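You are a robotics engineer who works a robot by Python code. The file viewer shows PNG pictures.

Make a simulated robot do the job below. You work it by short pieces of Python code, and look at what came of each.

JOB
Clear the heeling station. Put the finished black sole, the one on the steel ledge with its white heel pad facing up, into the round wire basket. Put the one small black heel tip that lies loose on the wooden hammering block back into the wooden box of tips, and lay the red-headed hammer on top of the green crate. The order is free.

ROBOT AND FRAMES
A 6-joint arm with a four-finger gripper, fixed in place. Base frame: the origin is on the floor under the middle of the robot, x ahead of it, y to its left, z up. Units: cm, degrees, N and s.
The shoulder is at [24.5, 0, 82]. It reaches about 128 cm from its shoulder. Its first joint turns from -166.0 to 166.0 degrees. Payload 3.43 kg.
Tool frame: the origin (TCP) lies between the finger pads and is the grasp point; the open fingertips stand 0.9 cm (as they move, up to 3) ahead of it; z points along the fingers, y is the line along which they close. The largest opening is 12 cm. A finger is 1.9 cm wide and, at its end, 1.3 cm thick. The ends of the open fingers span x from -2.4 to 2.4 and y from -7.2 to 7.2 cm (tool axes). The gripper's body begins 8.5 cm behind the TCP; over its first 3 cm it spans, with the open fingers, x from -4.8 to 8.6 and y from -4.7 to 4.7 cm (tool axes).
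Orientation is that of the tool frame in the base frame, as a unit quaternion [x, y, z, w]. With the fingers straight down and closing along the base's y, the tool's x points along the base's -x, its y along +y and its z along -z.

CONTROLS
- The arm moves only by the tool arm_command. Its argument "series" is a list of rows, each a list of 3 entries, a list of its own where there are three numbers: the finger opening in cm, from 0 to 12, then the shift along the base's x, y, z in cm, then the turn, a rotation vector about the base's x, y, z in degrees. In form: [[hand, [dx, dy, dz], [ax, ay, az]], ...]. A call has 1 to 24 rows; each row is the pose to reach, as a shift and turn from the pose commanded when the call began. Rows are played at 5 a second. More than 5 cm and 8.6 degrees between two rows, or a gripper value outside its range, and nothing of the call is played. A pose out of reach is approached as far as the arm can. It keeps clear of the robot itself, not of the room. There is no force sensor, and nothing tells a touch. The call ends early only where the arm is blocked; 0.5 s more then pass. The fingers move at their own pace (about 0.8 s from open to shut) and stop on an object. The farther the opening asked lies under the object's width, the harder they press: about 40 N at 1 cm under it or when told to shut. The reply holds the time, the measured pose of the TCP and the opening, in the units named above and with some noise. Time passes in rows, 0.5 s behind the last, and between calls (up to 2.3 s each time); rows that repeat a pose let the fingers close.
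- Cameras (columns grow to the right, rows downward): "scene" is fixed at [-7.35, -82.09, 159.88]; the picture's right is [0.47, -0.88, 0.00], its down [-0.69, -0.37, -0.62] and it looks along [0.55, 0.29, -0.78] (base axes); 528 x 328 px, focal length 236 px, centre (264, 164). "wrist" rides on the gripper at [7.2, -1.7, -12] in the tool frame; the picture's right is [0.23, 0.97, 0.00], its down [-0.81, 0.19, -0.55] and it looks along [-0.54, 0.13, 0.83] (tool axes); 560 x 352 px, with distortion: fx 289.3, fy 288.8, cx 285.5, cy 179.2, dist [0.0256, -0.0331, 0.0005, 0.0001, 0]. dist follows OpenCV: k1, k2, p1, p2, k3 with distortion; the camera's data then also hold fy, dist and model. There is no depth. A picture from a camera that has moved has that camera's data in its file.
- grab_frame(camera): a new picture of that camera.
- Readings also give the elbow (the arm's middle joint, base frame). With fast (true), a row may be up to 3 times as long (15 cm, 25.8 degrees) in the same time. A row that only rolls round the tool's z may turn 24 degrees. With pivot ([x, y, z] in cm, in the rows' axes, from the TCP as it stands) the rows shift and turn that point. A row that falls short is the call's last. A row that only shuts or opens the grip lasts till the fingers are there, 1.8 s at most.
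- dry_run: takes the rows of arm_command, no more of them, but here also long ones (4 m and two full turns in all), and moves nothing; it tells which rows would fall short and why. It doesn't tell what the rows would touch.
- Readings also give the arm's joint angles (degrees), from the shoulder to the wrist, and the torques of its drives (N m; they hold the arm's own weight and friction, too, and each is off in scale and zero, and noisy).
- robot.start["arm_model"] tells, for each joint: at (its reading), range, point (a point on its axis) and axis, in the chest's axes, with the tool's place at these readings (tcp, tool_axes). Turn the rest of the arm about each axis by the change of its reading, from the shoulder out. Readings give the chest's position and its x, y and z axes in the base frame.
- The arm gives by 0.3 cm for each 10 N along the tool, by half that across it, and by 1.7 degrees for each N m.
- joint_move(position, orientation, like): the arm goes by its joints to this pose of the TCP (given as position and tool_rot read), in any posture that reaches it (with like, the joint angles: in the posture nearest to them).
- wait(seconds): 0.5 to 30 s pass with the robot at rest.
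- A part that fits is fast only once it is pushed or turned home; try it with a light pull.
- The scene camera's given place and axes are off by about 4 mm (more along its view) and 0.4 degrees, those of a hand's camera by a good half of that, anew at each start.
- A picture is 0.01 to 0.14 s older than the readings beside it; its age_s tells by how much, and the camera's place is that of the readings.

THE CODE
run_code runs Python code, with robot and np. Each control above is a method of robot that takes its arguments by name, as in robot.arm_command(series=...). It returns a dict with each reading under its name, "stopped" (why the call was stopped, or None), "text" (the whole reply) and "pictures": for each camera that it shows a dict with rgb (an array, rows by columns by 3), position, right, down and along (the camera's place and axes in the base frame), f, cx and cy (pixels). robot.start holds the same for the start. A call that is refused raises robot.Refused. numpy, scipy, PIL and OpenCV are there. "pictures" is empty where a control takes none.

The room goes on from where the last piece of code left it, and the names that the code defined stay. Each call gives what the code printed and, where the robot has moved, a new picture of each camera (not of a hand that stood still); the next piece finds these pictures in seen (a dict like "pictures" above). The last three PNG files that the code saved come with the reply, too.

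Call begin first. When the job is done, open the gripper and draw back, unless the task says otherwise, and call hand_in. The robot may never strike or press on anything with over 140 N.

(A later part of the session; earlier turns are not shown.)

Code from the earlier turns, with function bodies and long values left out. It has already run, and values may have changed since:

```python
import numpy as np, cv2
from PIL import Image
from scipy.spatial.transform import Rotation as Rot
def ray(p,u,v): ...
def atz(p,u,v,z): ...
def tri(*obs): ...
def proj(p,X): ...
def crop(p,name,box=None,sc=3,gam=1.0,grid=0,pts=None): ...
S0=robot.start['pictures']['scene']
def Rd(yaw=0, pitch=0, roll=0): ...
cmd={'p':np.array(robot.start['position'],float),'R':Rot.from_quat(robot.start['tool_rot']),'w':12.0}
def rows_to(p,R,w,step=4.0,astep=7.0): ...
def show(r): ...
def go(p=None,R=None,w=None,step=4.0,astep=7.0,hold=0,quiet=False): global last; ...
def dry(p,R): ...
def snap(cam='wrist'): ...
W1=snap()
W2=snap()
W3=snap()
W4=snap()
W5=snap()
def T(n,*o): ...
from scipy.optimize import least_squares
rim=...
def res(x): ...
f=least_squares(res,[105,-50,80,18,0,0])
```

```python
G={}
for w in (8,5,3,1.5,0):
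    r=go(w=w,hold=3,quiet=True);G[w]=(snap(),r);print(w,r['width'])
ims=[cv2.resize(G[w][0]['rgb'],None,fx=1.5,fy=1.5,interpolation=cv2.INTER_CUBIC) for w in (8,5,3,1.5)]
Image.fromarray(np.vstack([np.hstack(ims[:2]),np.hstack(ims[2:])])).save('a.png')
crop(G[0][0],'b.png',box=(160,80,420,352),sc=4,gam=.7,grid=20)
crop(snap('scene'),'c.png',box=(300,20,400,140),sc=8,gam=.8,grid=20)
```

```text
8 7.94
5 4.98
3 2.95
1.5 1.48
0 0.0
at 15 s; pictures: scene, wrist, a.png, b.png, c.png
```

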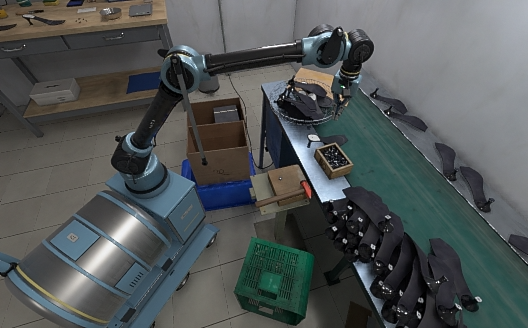

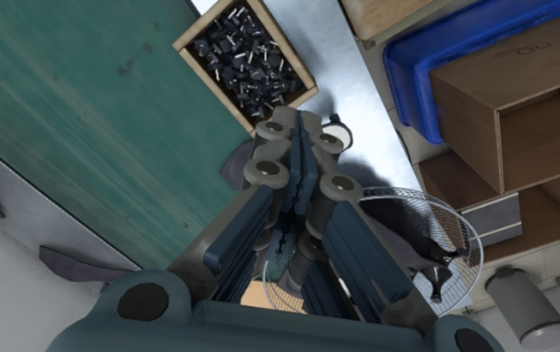

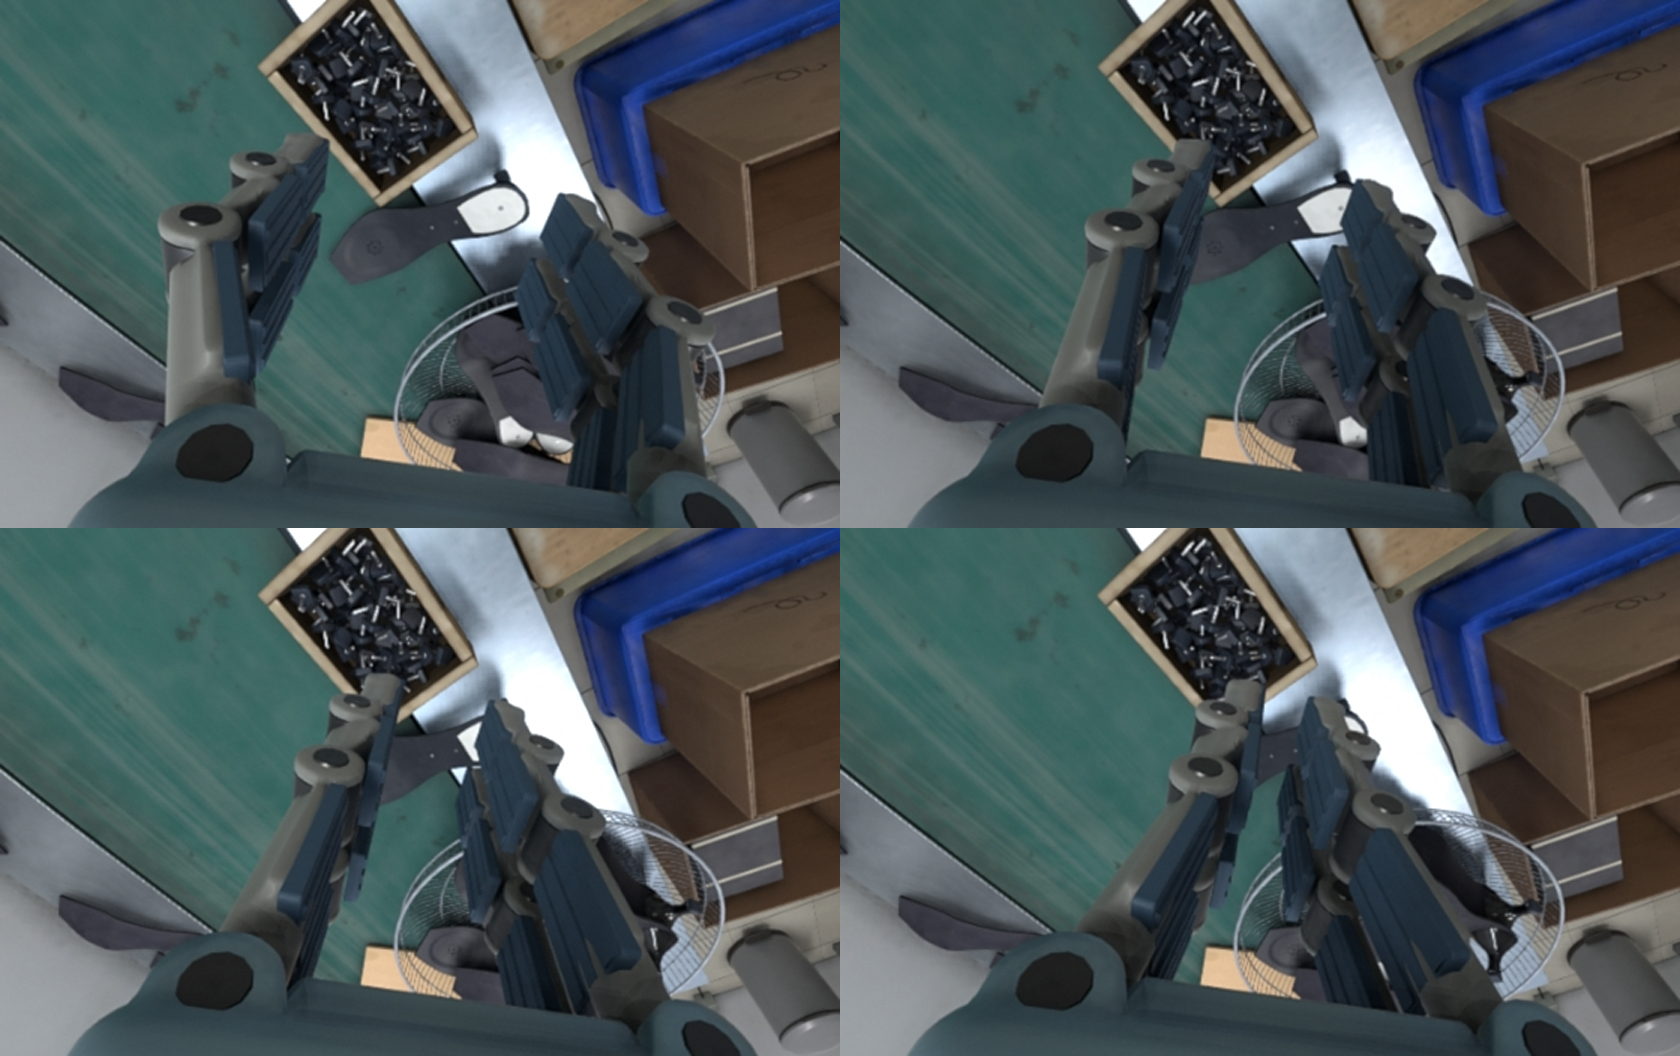

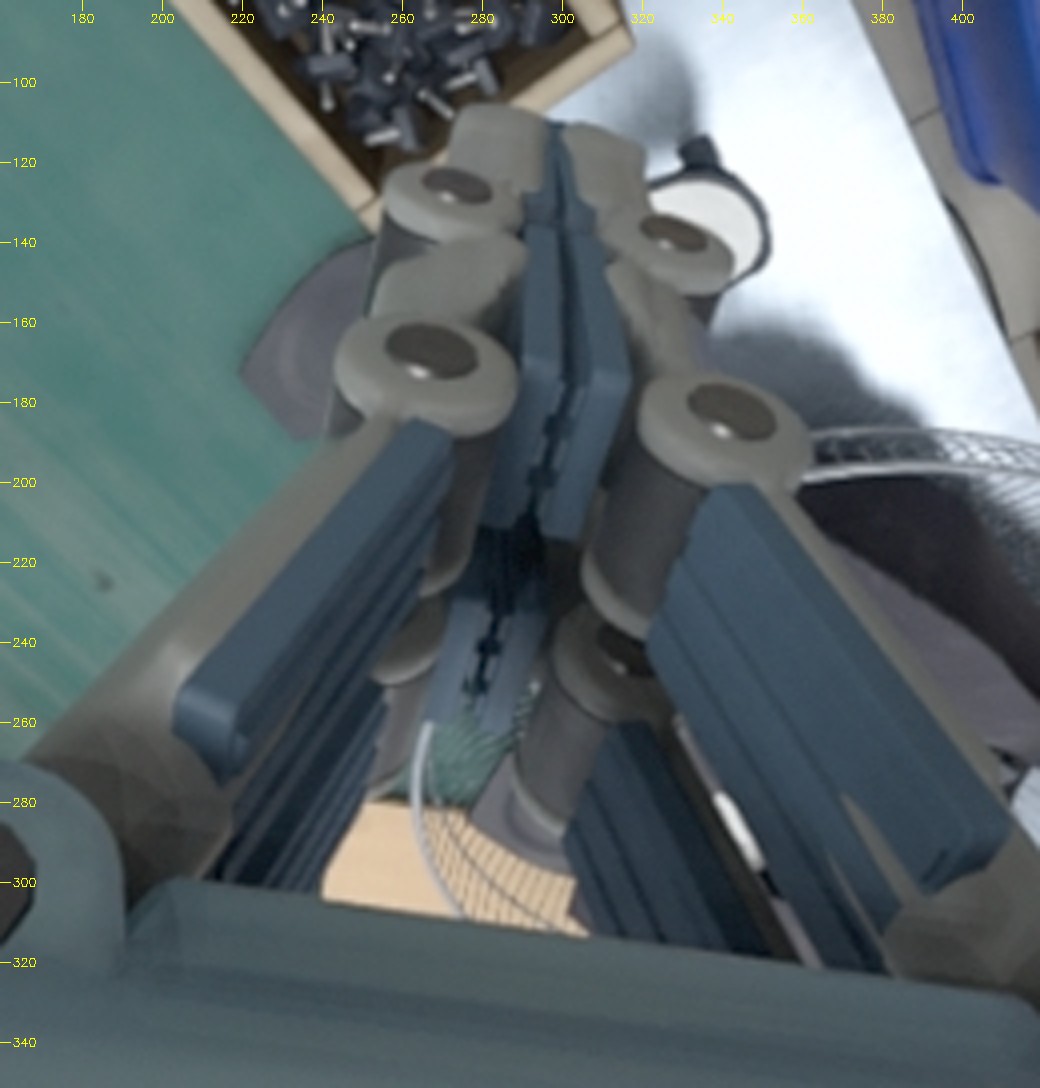

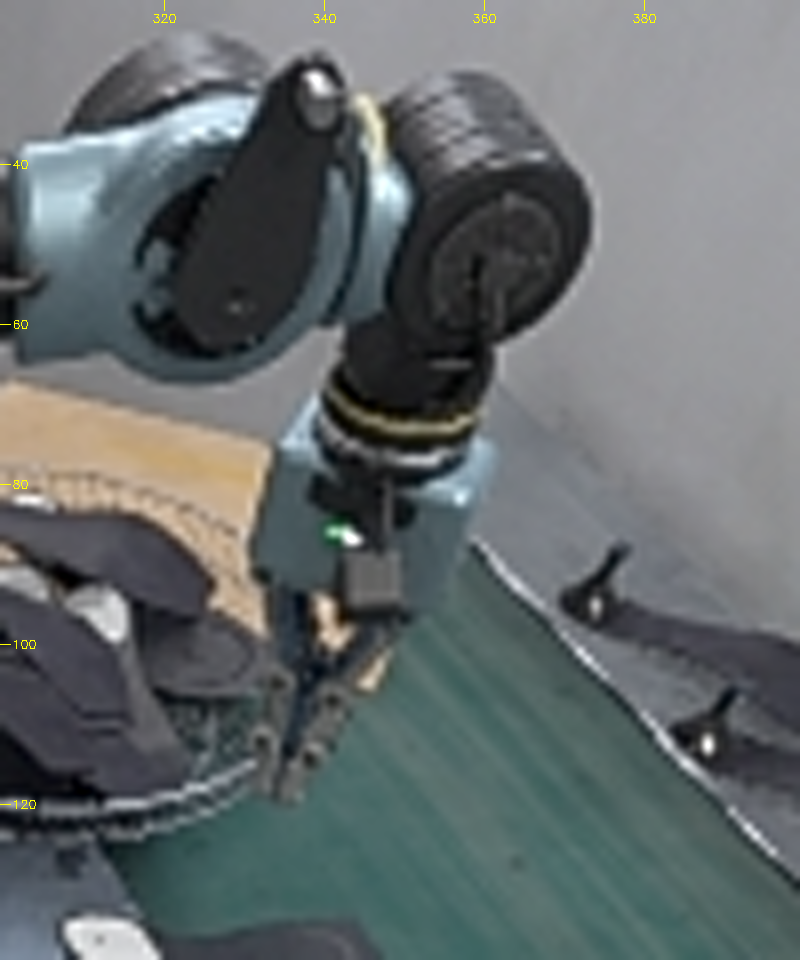

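```python
def toolcam(p,r):
    R=Rot.from_quat(r['tool_rot']).inv();q=dict(p)
    q['position']=R.apply(np.array(p['position'])-np.array(r['position']))
    for k in('right','down','along'):q[k]=R.apply(p[k])
    return q
TC=toolcam(*G[0]);print({k:TC[k] for k in('position','right','down','along')})
def atp(p,u,v,ax,val):
    o,d=ray(p,u,v);return o+d*(val-o[ax])/d[ax]
for w,l,r_ in [(12,(166,93),(419,150)),(12,(166,131),(402,179)),(12,(165,148),(393,195)),(12,(165,177),(381,219)),(12,(138,112),(451,182)),(8,(218.7,94),(372,129.3)),(5,(250.7,95.3),(343.3,120.7)),(3,(270,100.7),(328.7,114.7)),(1.5,(284,103.3),(312.7,112.7)),(0,(298,110),(298,110))]:
    print(w,'by y',atp(TC,*l,1,-w/2),atp(TC,*r_,1,w/2),'by x',atp(TC,*l,0,2.3),atp(TC,*r_,0,2.3))
```

```text
{'position': array([  7.23,  -1.71, -11.97]), 'right': array([ 0.23,  0.97, -0.  ]), 'down': array([-0.81,  0.19, -0.55]), 'along': array([-0.54,  0.13,  0.83])}
12 by y [ 2.11 -6.    1.02] [2.35 6.   0.36] by x [ 2.3  -5.84  0.54] [2.3  6.08 0.49]
12 by y [ 0.2  -6.    1.06] [0.59 6.   0.42] by x [ 2.3  -4.72 -2.83] [ 2.3   4.02 -2.76]
12 by y [-0.68 -6.    0.93] [-0.47  6.    0.43] by x [ 2.3  -4.38 -3.93] [ 2.3   3.23 -4.03]
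12 by y [-2.48 -6.    0.97] [-2.11  6.    0.32] by x [ 2.3  -3.89 -5.4 ] [ 2.3   2.36 -5.48]
12 by y [ 2.34 -6.   -1.93] [ 2.54  6.   -2.64] by x [ 2.3  -6.03 -1.85] [ 2.3   6.4  -2.16]
8 by y [ 1.93 -4.    2.96] [2.32 4.   1.8 ] by x [ 2.3  -3.84  1.91] [2.3  4.03 1.86]
5 by y [ 1.35 -2.5   5.63] [2.33 2.5  2.08] by x [ 2.3  -2.37  2.79] [2.3  2.53 2.17]
3 by y [ 4.27 -1.5  -3.18] [2.71 1.5  1.37] by x [ 2.3  -1.36  2.65] [2.3  1.79 2.57]
1.5 by y [ 2.88 -0.75  1.  ] [2.58 0.75 1.52] by x [ 2.3  -0.62  2.75] [2.3  0.9  2.32]
0 by y [2.6  0.   1.35] [2.6  0.   1.35] by x [2.3  0.11 2.22] [2.3  0.11 2.22]
at 15 s; pictures: none, as the robot has not moved
```

```python
go([88,-64,100],Rd(0),w=12)
W6=snap();crop(W6,'a.png',sc=3,gam=.7,grid=20)
go([98,-62,102],Rd(0,12),w=12)
W7=snap();crop(W7,'b.png',sc=3,gam=.7,grid=20)
def ortho(p,z,xr,yr,res=0.04,gam=.7):
    xs=np.arange(xr[0],xr[1],res);ys=np.arange(yr[1],yr[0],-res)
    X,Y=np.meshgrid(xs,ys);P=np.stack([X.ravel(),Y.ravel(),np.full(X.size,z)],1)
    uv=proj(p,P).astype(np.float32).reshape(X.shape+(2,))
    im=cv2.remap(p['rgb'],uv[...,0],uv[...,1],cv2.INTER_CUBIC)
    im=((im/255.)**gam*255).astype(np.uint8)
    st=5 if xr[1]-xr[0]>14 else 1
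    for x in range(int(np.ceil(xr[0]/st))*st,int(xr[1])+1,st):
        c=int((x-xr[0])/res);cv2.putText(im,str(x),(c-10,14),0,.45,(255,255,0),1)
        for y in range(int(np.ceil(yr[0]/st))*st,int(yr[1])+1,st):
            r_=int((yr[1]-y)/res);cv2.drawMarker(im,(c,r_),(255,255,0),cv2.MARKER_CROSS,6,1)
    for y in range(int(np.ceil(yr[0]/st))*st,int(yr[1])+1,st):
        cv2.putText(im,str(y),(2,int((yr[1]-y)/res)+4),0,.45,(255,255,0),1)
    return im
Image.fromarray(ortho(W7,76,(80,126),(-72,-28))).save('c.png')
```

```text
t 16.7 pos [ 87.92 -63.99 100.06] err [-0.08  0.01  0.06] aerr [ 0.    0.23 -0.23] w 11.98 stopped None
   q [46.0, 45.8, 0.0, 78.5, 0.4, 89.6, -45.8] tau [1.17, -31.78, 0.02, -13.78, 0.07, 0.02, -0.06] elbow [49.21, -25.74, 116.53]
!!! time: 17.7
position: [91.61, -63.16, 100.79]
tool_rot: [-0.001, 0.999, -0.002, -0.041]
width: 11.98
joint angles: [43.1, 56.2, 0.0, 68.0, -2.9, 92.8, -43.1]
joint torques: [1.2, -33.13, 0.05, -13.8, 0.02, 0.3, 0.11]
elbow: [54.67, -28.03, 109.7]
out of reach, approached as far as the arm can: row 2 (row 2: the arm is stretched; short by 3.0 cm and 3.0 degrees)
joints allow a turn about the tool's z of: [210.0, -130.0]
chest position: [25.62, 0.08, 81.68]
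chest axes: [[0.9999, 0.0, -0.0134], [0.0, 1.0, 0.0], [0.0134, 0.0, 0.9999]]
t 17.7 pos [ 91.61 -63.16 100.79] err [-6.39 -1.16 -1.21] aerr [-0.22 -7.3   0.14] w 11.98 stopped None
   q [43.1, 56.2, 0.0, 68.0, -2.9, 92.8, -43.1] tau [1.2, -33.13, 0.05, -13.8, 0.02, 0.3, 0.11] elbow [54.67, -28.03, 109.7]
Traceback (most recent call last):
  File "code9", line 4, in <module>
    go([98,-62,102],Rd(0,12),w=12)
    ~~^^^^^^^^^^^^^^^^^^^^^^^^^^^^
  File "code3", line 29, in go
    print('!!!',r['text']);show(r);raise RuntimeError('stopped')
                                   ^^^^^^^^^^^^^^^^^^^^^^^^^^^^^
RuntimeError: stopped
at 18 s; pictures: scene, wrist, a.png
```

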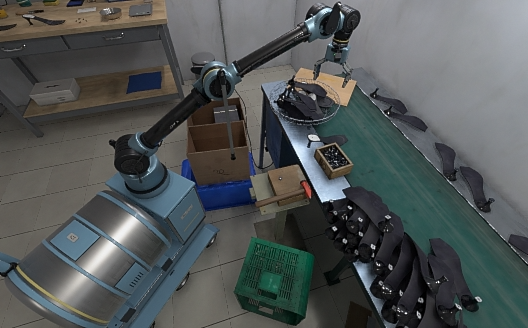

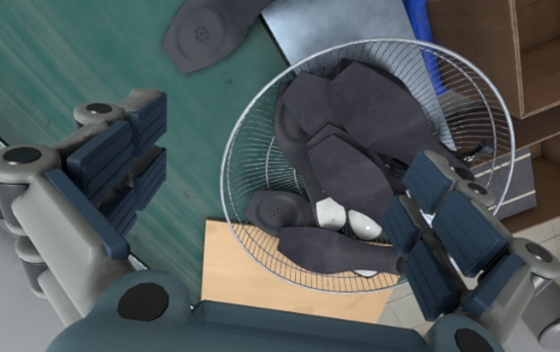

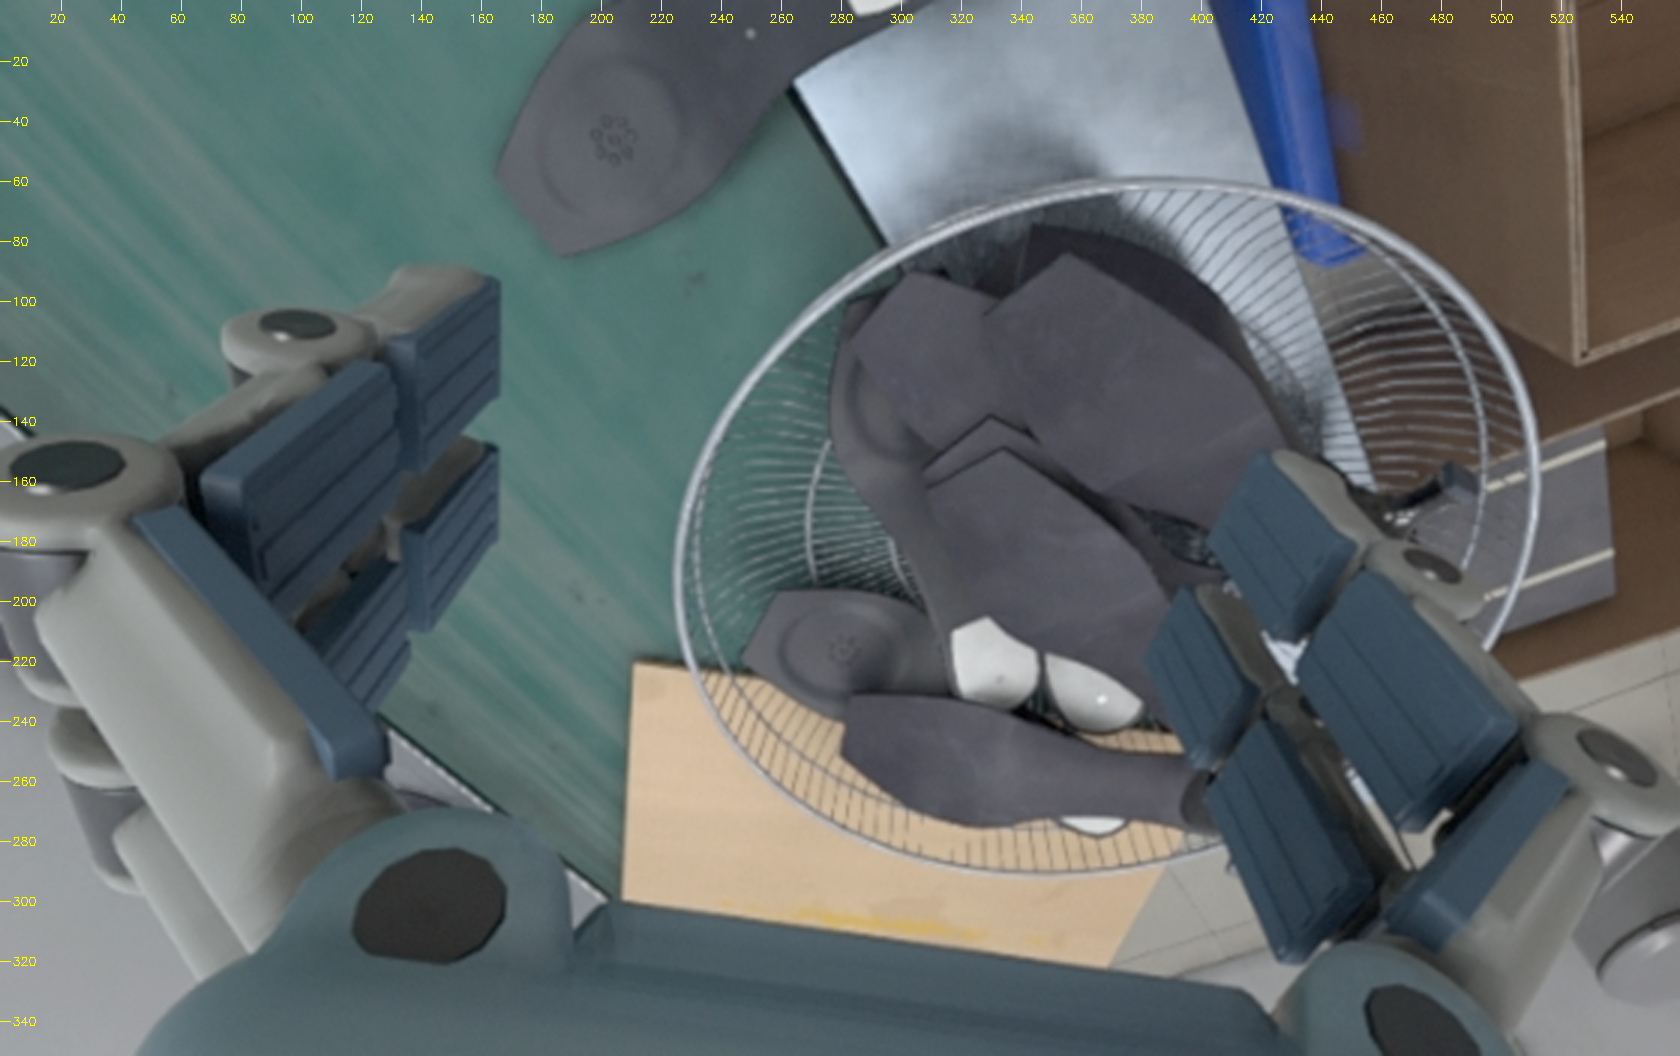

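```python
def sync():
    r=robot.arm_command(series=[[cmd['w'],[0,0,0],[0,0,0]]])
    cmd['p']=np.array(r['position'],float);cmd['R']=Rot.from_quat(r['tool_rot']);show(r);return r
sync()
W7=snap();crop(W7,'b.png',sc=3,gam=.7,grid=20)
def ortho(p,z,xr,yr,res=0.04,gam=.7):
    xs=np.arange(xr[0],xr[1],res);ys=np.arange(yr[1],yr[0],-res)
    X,Y=np.meshgrid(xs,ys);P=np.stack([X.ravel(),Y.ravel(),np.full(X.size,z)],1)
    uv=proj(p,P).astype(np.float32).reshape(X.shape+(2,))
    im=cv2.remap(p['rgb'],uv[...,0],uv[...,1],cv2.INTER_CUBIC)
    im=((im/255.)**gam*255).astype(np.uint8)
    st=5 if xr[1]-xr[0]>14 else 1
    for x in range(int(np.ceil(xr[0]/st))*st,int(xr[1])+1,st):
        c=int((x-xr[0])/res);cv2.putText(im,str(x),(c-10,14),0,.45,(255,255,0),1)
        for y in range(int(np.ceil(yr[0]/st))*st,int(yr[1])+1,st):
            r_=int((yr[1]-y)/res);cv2.drawMarker(im,(c,r_),(255,255,0),cv2.MARKER_CROSS,6,1)
    for y in range(int(np.ceil(yr[0]/st))*st,int(yr[1])+1,st):
        cv2.putText(im,str(y),(2,int((yr[1]-y)/res)+4),0,.45,(255,255,0),1)
    return im
Image.fromarray(ortho(W4,76,(80,126),(-72,-28))).save('c.png')
Image.fromarray(ortho(W5,75.5,(68,98),(-84,-54),res=.03)).save('d.png')
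for p in ([98,-61,92],[100,-61,90],[100,-61,80],[103,-61,80],[103,-61,90]): print(p);dry(p,Rd(0))
```

```text
t 17.9 pos [ 91.62 -63.17 100.78] err [0. 0. 0.] aerr [0. 0. 0.] w 11.98 stopped None
   q [43.1, 56.2, 0.0, 68.0, -2.8, 92.7, -43.1] tau [0.9, -33.75, 0.15, -14.13, -0.01, 0.17, 0.01] elbow [54.67, -28.03, 109.7]
[98, -61, 92]
every row is in reach
[100, -61, 90]
every row is in reach
[100, -61, 80]
every row is in reach
[103, -61, 80]
every row is in reach
[103, -61, 90]
would fall short: row 1 (row 1: the arm is stretched; short by 8.0 cm and 2.0 degrees; no clear posture reaches the last pose from here; it does with the tool turned by [0.0, -30.0, 0.0] degrees about the base axes)
at 18 s; pictures: scene, wrist, b.png, c.png, d.png
```

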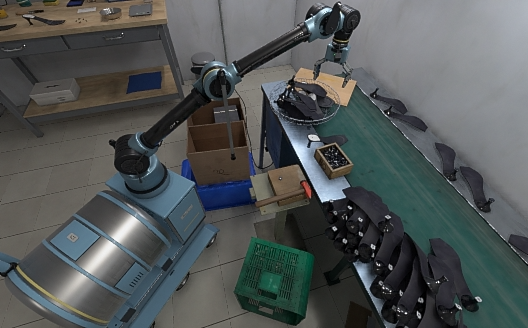

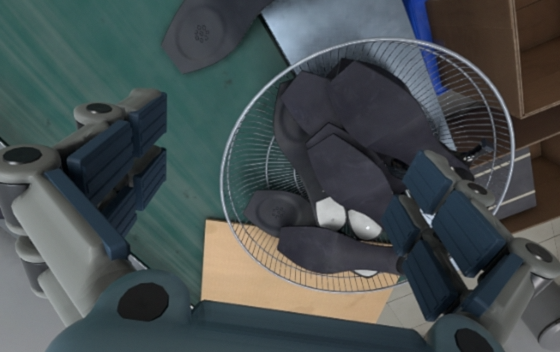

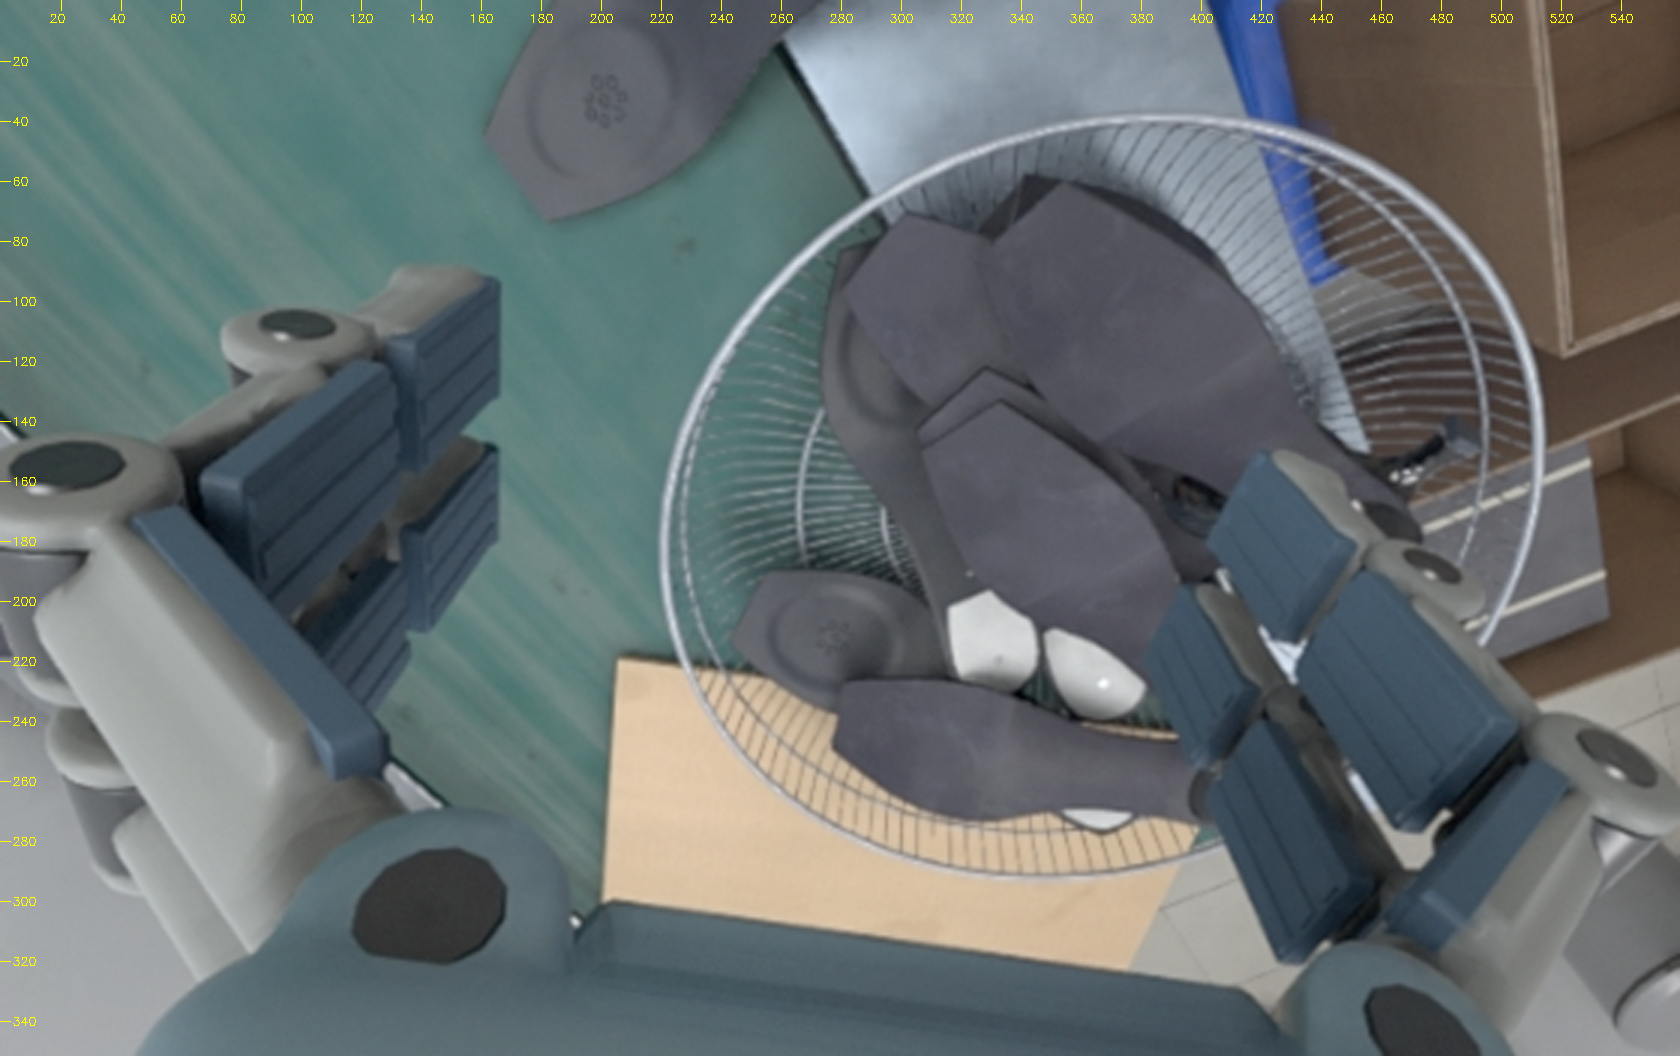

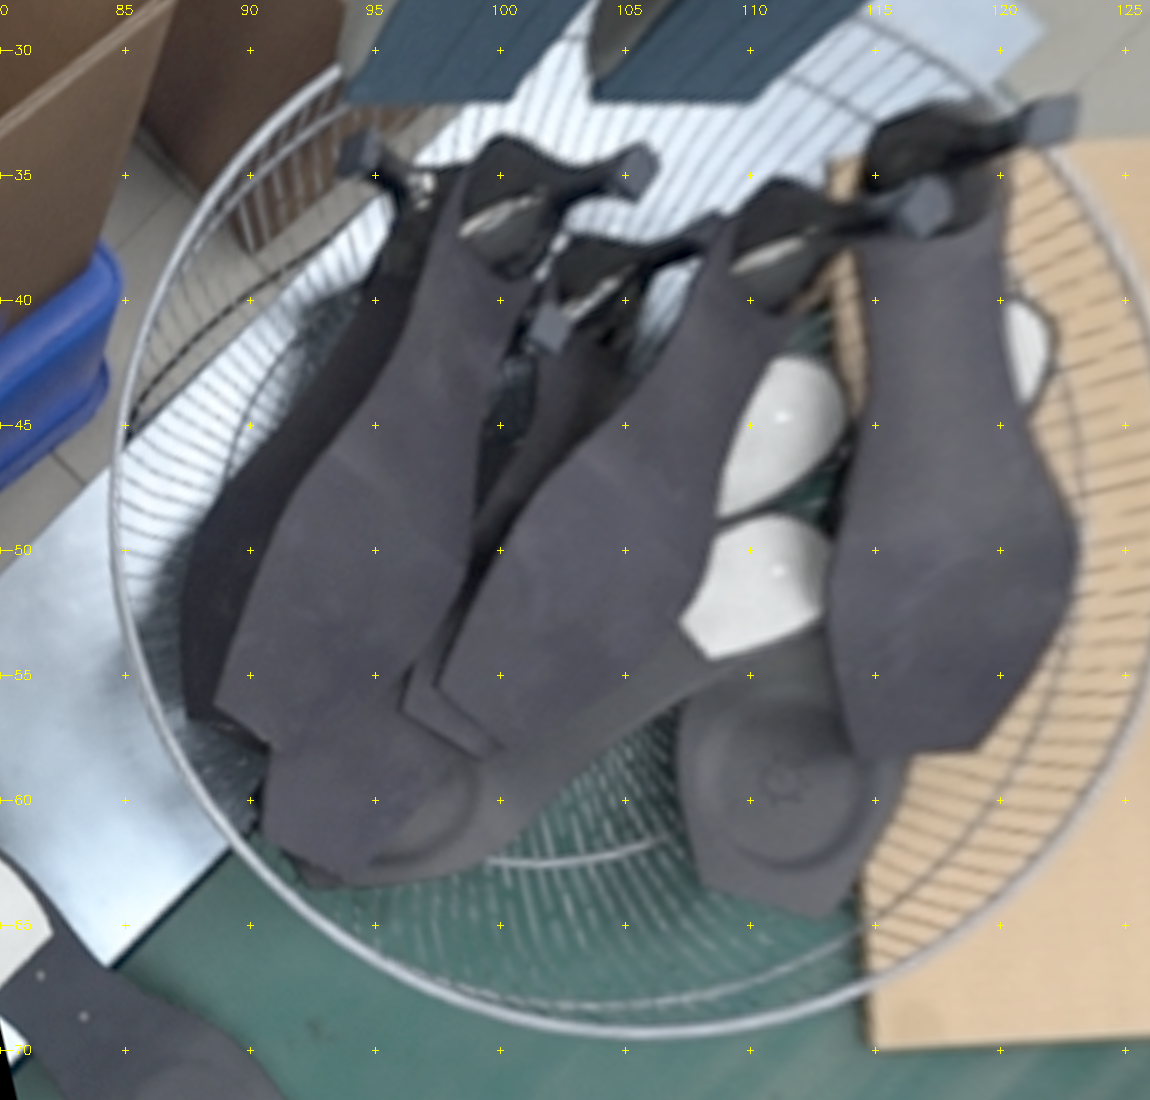

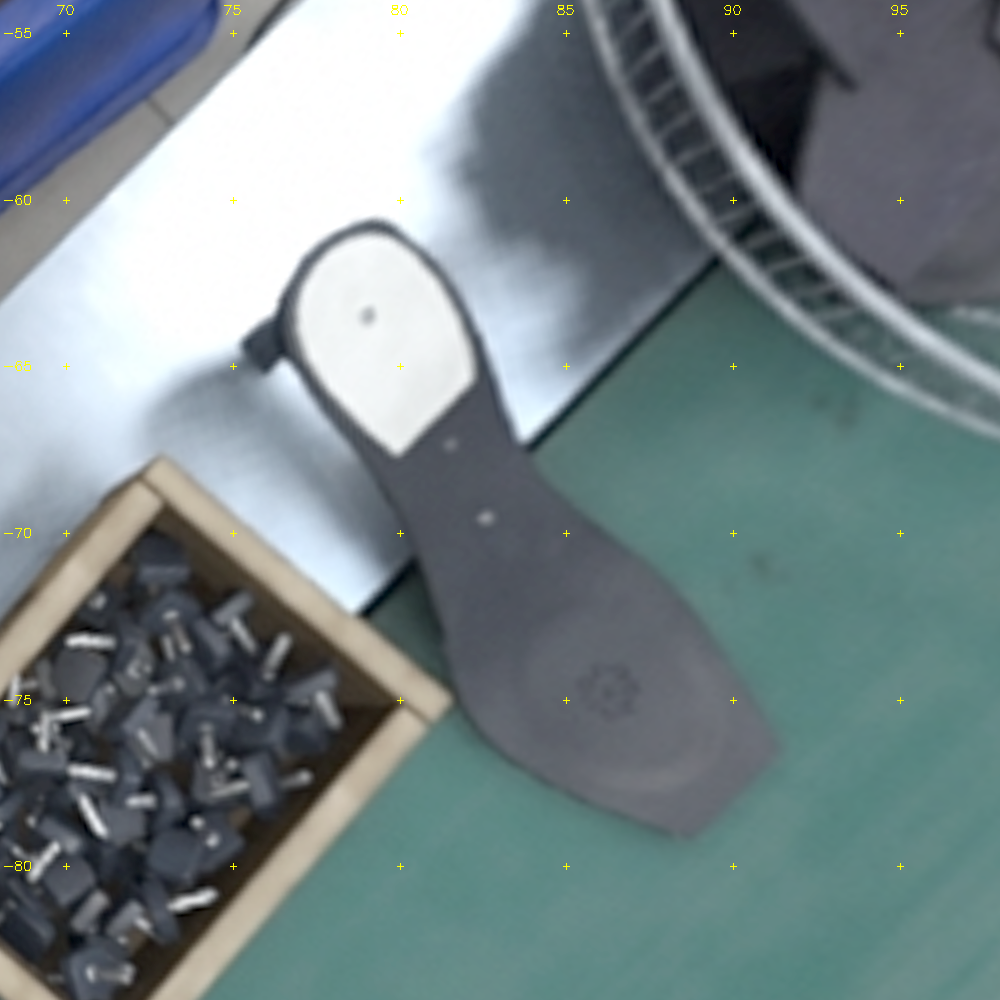

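```python
def fitring(obs,c=(103.04,-49.14),x0=(72,13)):
    def res(x):
        return [np.linalg.norm(atz(p,u,v,x[0])[:2]-c)-x[1] for p,pts in obs for u,v in pts]
    f=least_squares(res,x0);print('ring z,r',f.x,np.abs(f.fun).max())
fitring([(W7,[(274,136),(267,160),(267,180)]),(W6,[(276,147),(269,170),(271,193)]),(W4,[(238,142),(235,160),(237,175)]),(W3,[(199,192),(199,203),(201,213)]),(W5,[(301,228),(295,245),(295,260)])])
T('logo',(W3,209,237),(W4,245,200),(W5,301,279.5),(W6,280.5,216),(W7,277,211.5))
T('toeL a',(W7,255,190.5),(W6,258.5,197),(W4,226,183),(W5,290,266),(W3,189,223))
T('toeL b',(W7,243.5,213),(W6,248,219.5),(W4,216,202),(W5,278,283),(W3,179,240))
T('toeR a',(W7,280,227),(W6,281.5,232),(W4,246.5,213),(W5,303,292),(W3,211,250))
T('toeR b',(W7,277,248),(W6,280,250),(W4,246,230),(W5,302,307),(W3,210.5,264))
T('top toe a',(W7,333,133),(W6,334,149),(W4,281.5,140),(W5,348.5,244),(W3,234,190))
T('top toe b',(W7,307,150),(W6,309,162),(W4,263,151),(W5,329,250),(W3,220,198))
T('pad c a',(W7,329,196.5),(W6,328.5,205.5),(W4,283,189.5),(W5,340,276.5),(W3,239,231.5))
T('pad c b',(W7,315.5,202),(W6,316.5,210),(W4,273.5,193),(W5,332.5,279.5),(W3,233,233))
T('toe2 b',(W7,281.5,96),(W6,284,116),(W4,239,112),(W5,311,218.5))
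go([80,-65,96],Rd(-44),w=12)
W8=snap();crop(W8,'a.png',sc=3,gam=.8,grid=20)
```

```text
ring z,r [72.16 13.65] 0.4050107264767693
logo [112.5  -59.29  74.39] [0.15 0.05 0.25 0.18 0.11]
toeL a [108.7  -63.34  75.07] [0.29 0.23 0.12 0.52 0.16]
toeL b [112.37 -64.58  76.55] [0.11 0.09 0.13 0.13 0.02]
toeR a [114.45 -58.46  75.95] [0.21 0.04 0.11 0.2  0.25]
toeR b [117.73 -58.    77.12] [0.18 0.14 0.1  0.29 0.26]
top toe a [ 96.11 -55.59  78.72] [0.09 0.06 0.05 0.09 0.12]
top toe b [ 99.45 -57.91  77.44] [0.15 0.1  0.15 0.2  0.22]
pad c a [105.87 -53.24  77.88] [0.23 0.12 0.15 0.36 0.21]
pad c b [107.49 -54.49  77.29] [0.06 0.03 0.03 0.14 0.13]
toe2 b [ 93.62 -62.87  77.01] [0.2  0.21 0.06 0.08]
t 20.0 pos [ 79.97 -65.    96.04] err [-0.03  0.    0.04] aerr [-0.  -0.  -0.2] w 11.98 stopped None
   q [50.4, 37.4, 0.0, 90.2, 0.6, 89.5, -6.1] tau [0.34, -28.5, -0.23, -15.1, 0.05, 0.14, 0.05] elbow [43.66, -23.39, 121.47]
at 20 s; pictures: scene, wrist, a.png
```

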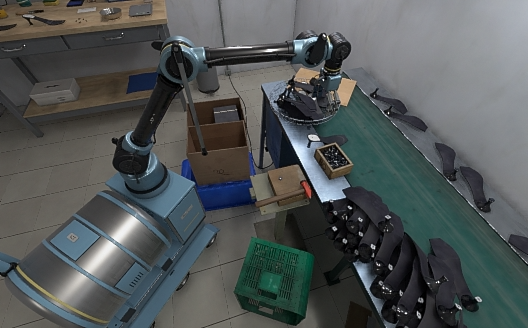

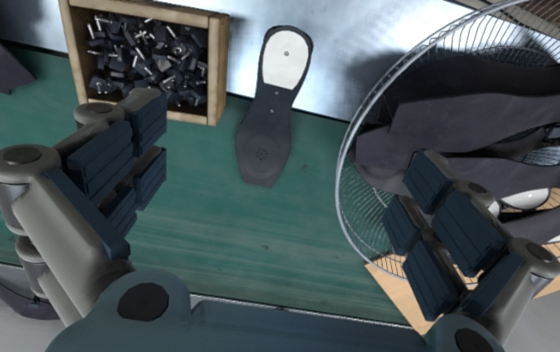

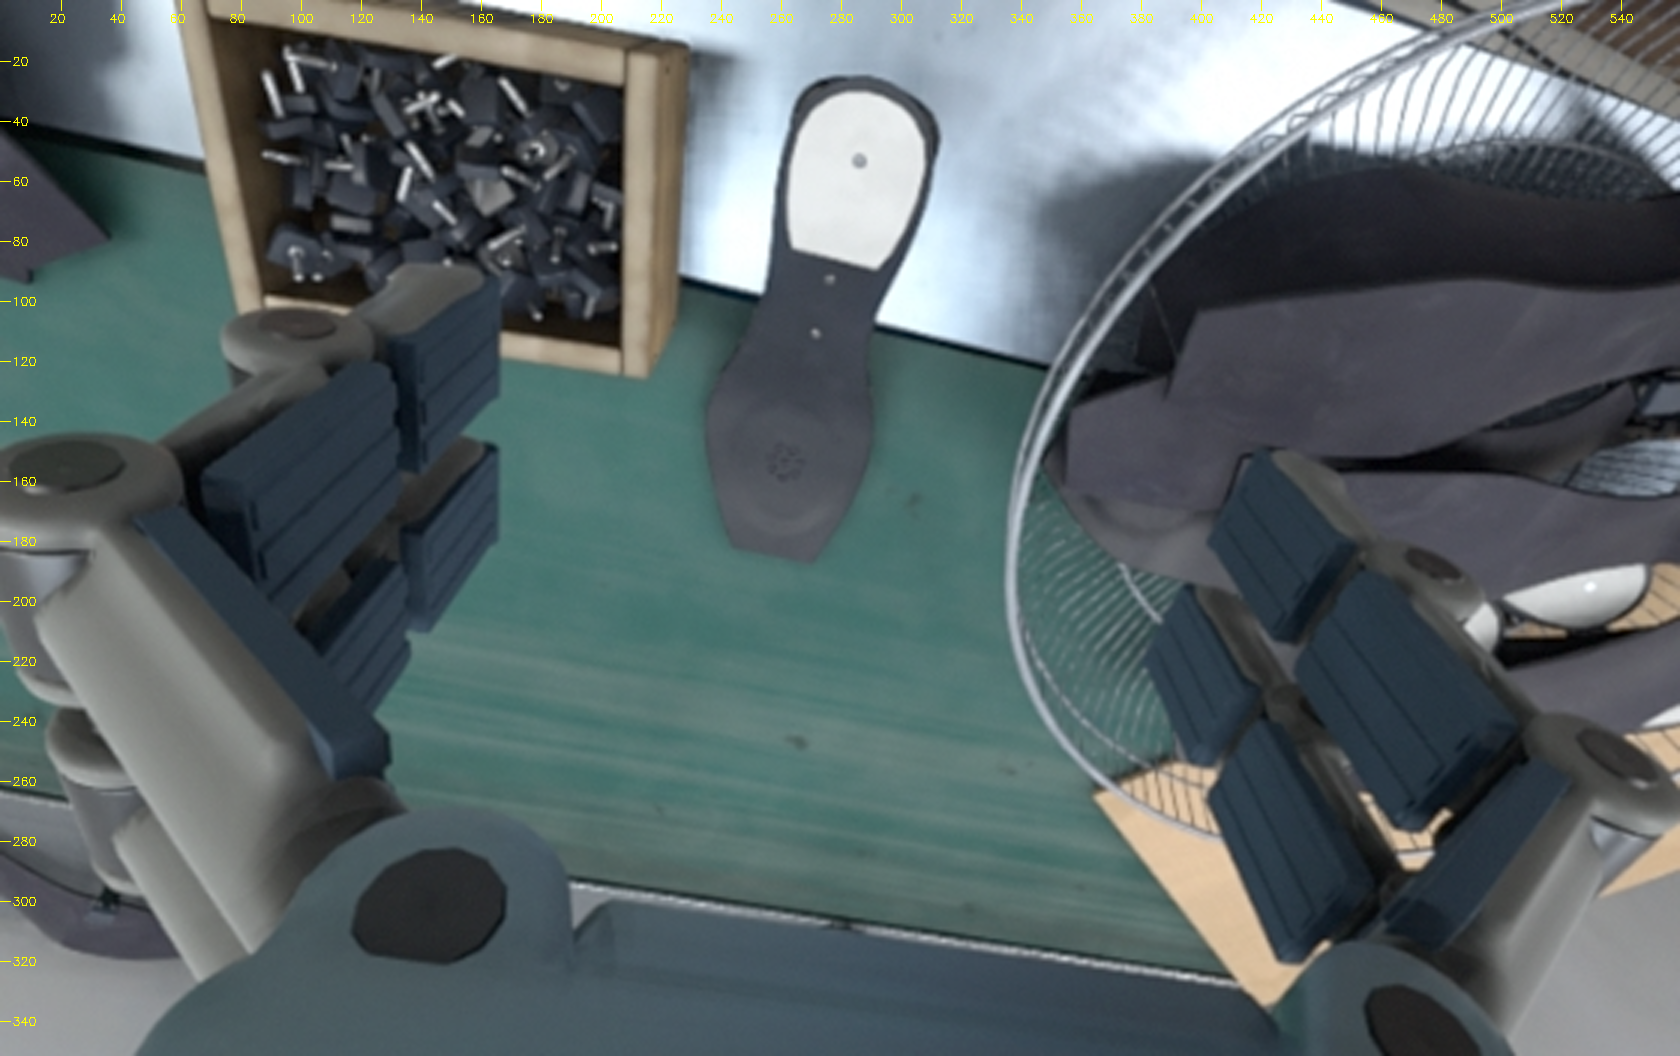

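```python
dot=T('pad',(W1,212.3,239.5),(W2,235.2,168.7),(W3,193,67.5),(W5,333.5,138),(W8,286,53))
print(atz(W8,286,53,76.4),atz(W8,276,92.5,74.58),atz(W8,261.5,153.5,70.06))
print('edges',atz(W8,258.5,58,76.2),atz(W8,310,62,76.2),atz(W8,256,88,75),atz(W8,296,95,75),'back',atz(W8,288,25,77))
go([79.1,-64.4,86],Rd(-44.5),w=8)
W9=snap();crop(W9,'a.png',sc=3,gam=.8,grid=20)
```

```text
pad [ 78.44 -63.87  76.56] [0.1  0.11 0.13 0.12 0.17]
[ 78.33 -63.99  76.4 ] [ 81.66 -67.31  74.58] [ 89.36 -74.79  70.06]
edges [ 77.32 -66.68  76.2 ] [ 80.39 -62.31  76.2 ] [ 79.97 -68.9   75.  ] [ 82.98 -65.42  75.  ] back [ 76.22 -62.51  77.  ]
t 21.0 pos [ 79.06 -64.32  85.97] err [-0.04  0.08 -0.03] aerr [-0.15 -0.06 -0.27] w 7.99 stopped None
   q [50.4, 37.6, 0.0, 103.2, 0.5, 89.3, -5.7] tau [0.03, -29.16, -0.03, -15.19, 0.09, 0.19, 0.12] elbow [43.82, -23.34, 121.39]
at 21 s; pictures: scene, wrist, a.png
```

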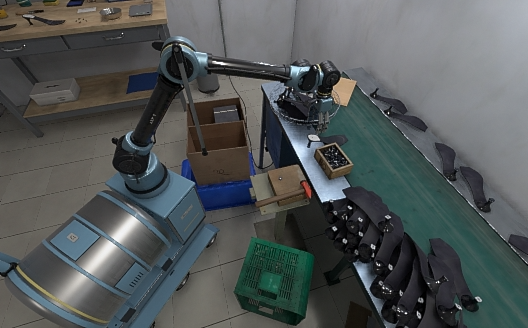

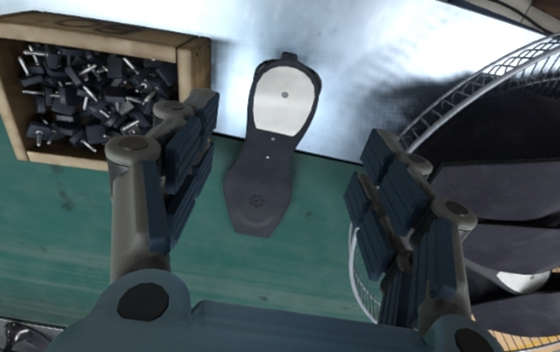

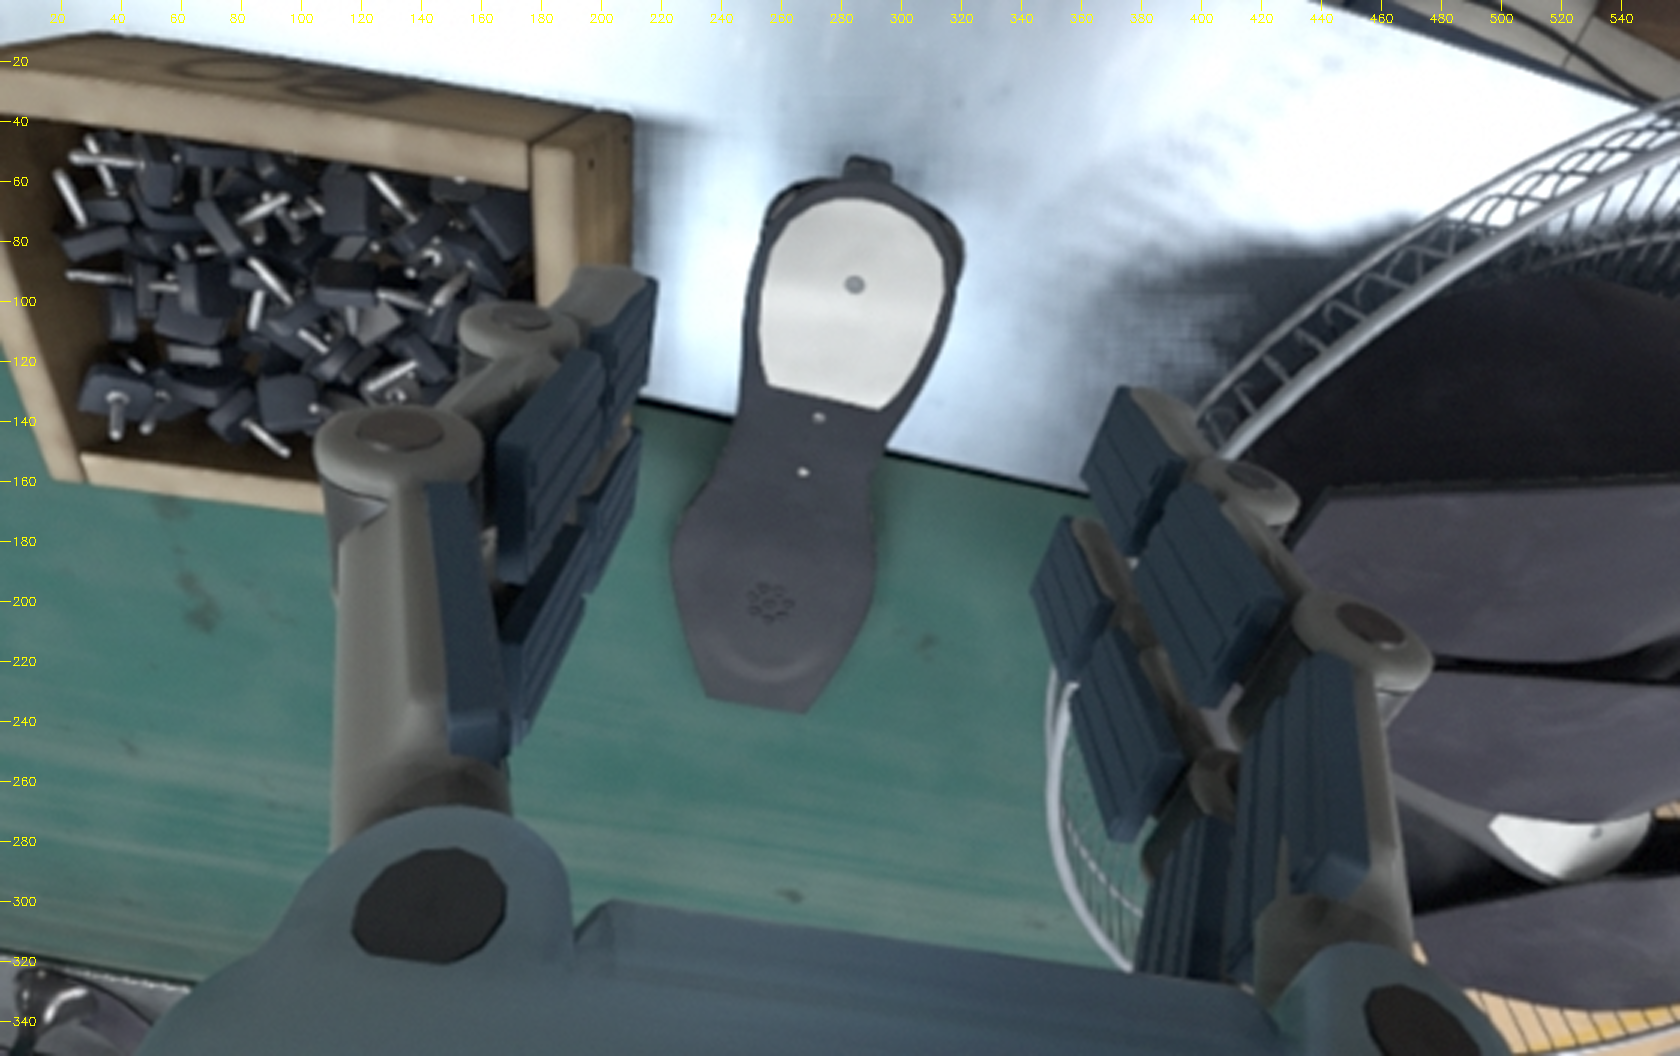

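```python
print(atz(W9,284.3,94.3,76.5))
go([78.85,-64.35,76.6],Rd(-44.5),w=8,step=2.5)
Wa=snap();crop(Wa,'a.png',sc=2,gam=.8,grid=20)
go(w=6.3,hold=1,quiet=True)
r=go(w=3.5,hold=4)
Wb=snap();crop(Wb,'b.png',sc=2,gam=.8,grid=20)
```

```text
[ 78.44 -64.09  76.5 ]
t 22.9 pos [ 78.91 -64.5   76.64] err [ 0.06 -0.15  0.04] aerr [-0.04 -0.11 -0.17] w 7.99 stopped None
   q [50.5, 41.1, 0.0, 113.3, 0.5, 89.4, -5.8] tau [0.48, -29.2, 0.15, -13.97, 0.05, 0.14, 0.18] elbow [45.4, -25.14, 119.6]
t 25.3 pos [ 78.78 -64.36  76.62] err [-0.07 -0.01  0.02] aerr [ 0.11 -0.04 -0.17] w 5.18 stopped None
   q [50.6, 41.1, 0.0, 113.4, 0.7, 89.5, -5.9] tau [1.06, -29.41, -0.16, -13.78, 0.18, -0.13, 0.0] elbow [45.4, -25.14, 119.6]
at 25 s; pictures: scene, wrist, a.png, b.png
```

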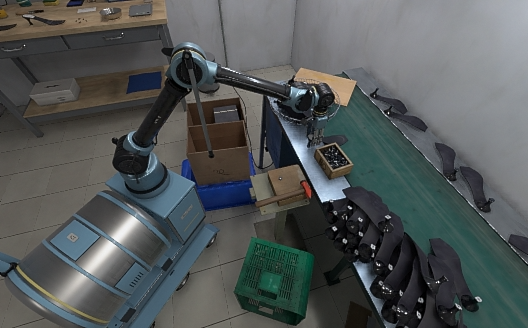

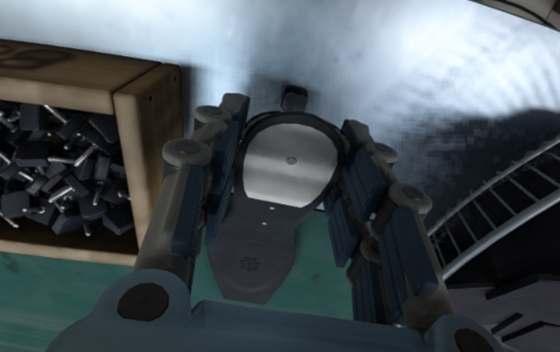

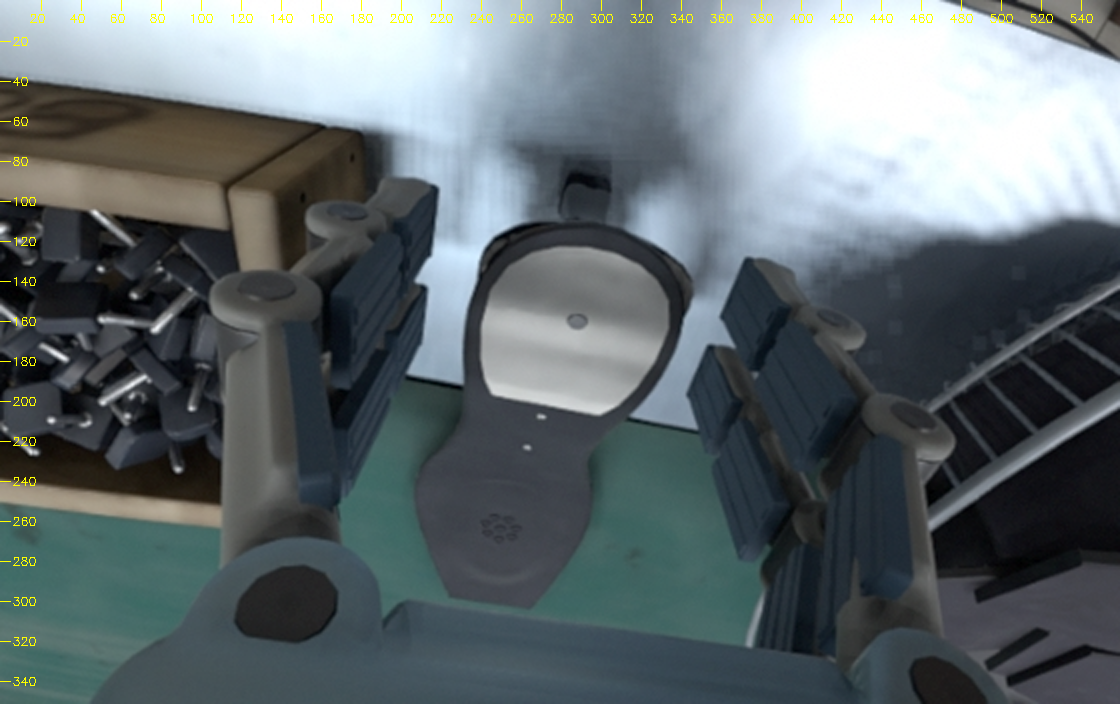

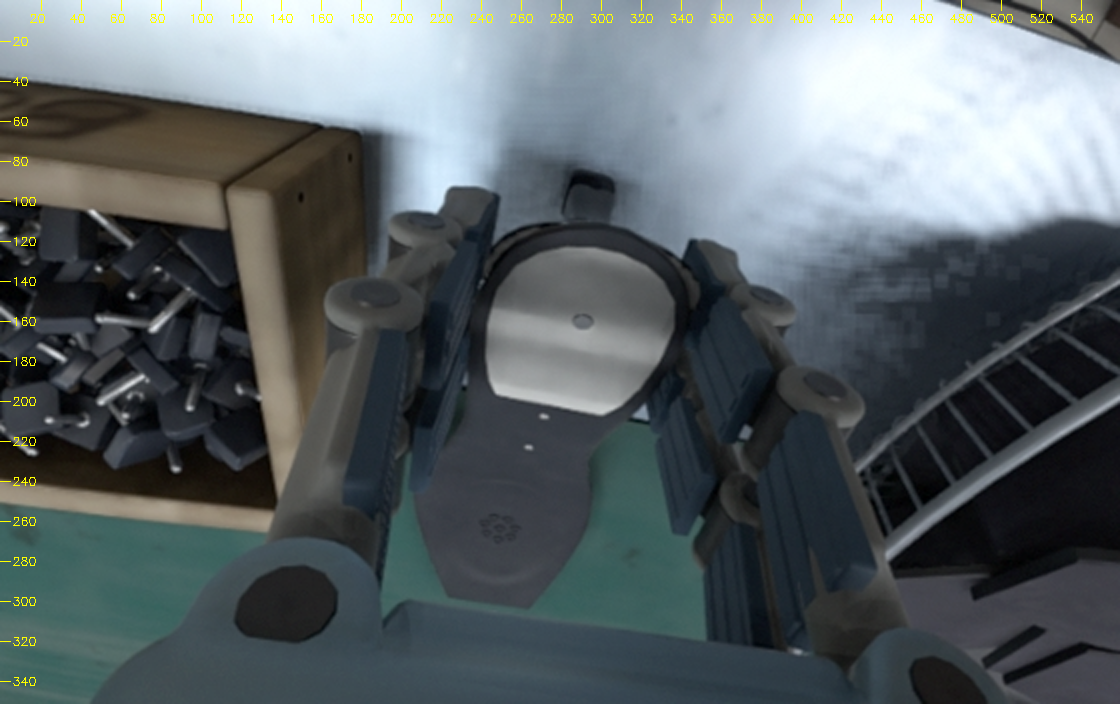

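```python
Pg=cmd['p'].copy();Rg=cmd['R']
go(Pg+[0,0,3],step=1.0)
Wc=snap();crop(Wc,'a.png',sc=2,gam=.8,grid=20)
print('logo px now; before (249,263.5)')
crop(snap('scene'),'b.png',box=(270,90,370,180),sc=8,gam=.8,grid=20)
```

```text
t 26.3 pos [ 78.92 -64.41  79.62] err [ 0.07 -0.06  0.02] aerr [ 0.11 -0.04 -0.17] w 5.18 stopped None
   q [50.6, 39.8, 0.0, 110.2, 0.7, 89.5, -5.9] tau [0.87, -29.07, 0.25, -14.13, 0.18, 0.05, 0.13] elbow [44.66, -24.55, 120.42]
logo px now; before (249,263.5)
at 26 s; pictures: scene, wrist, a.png, b.png
```

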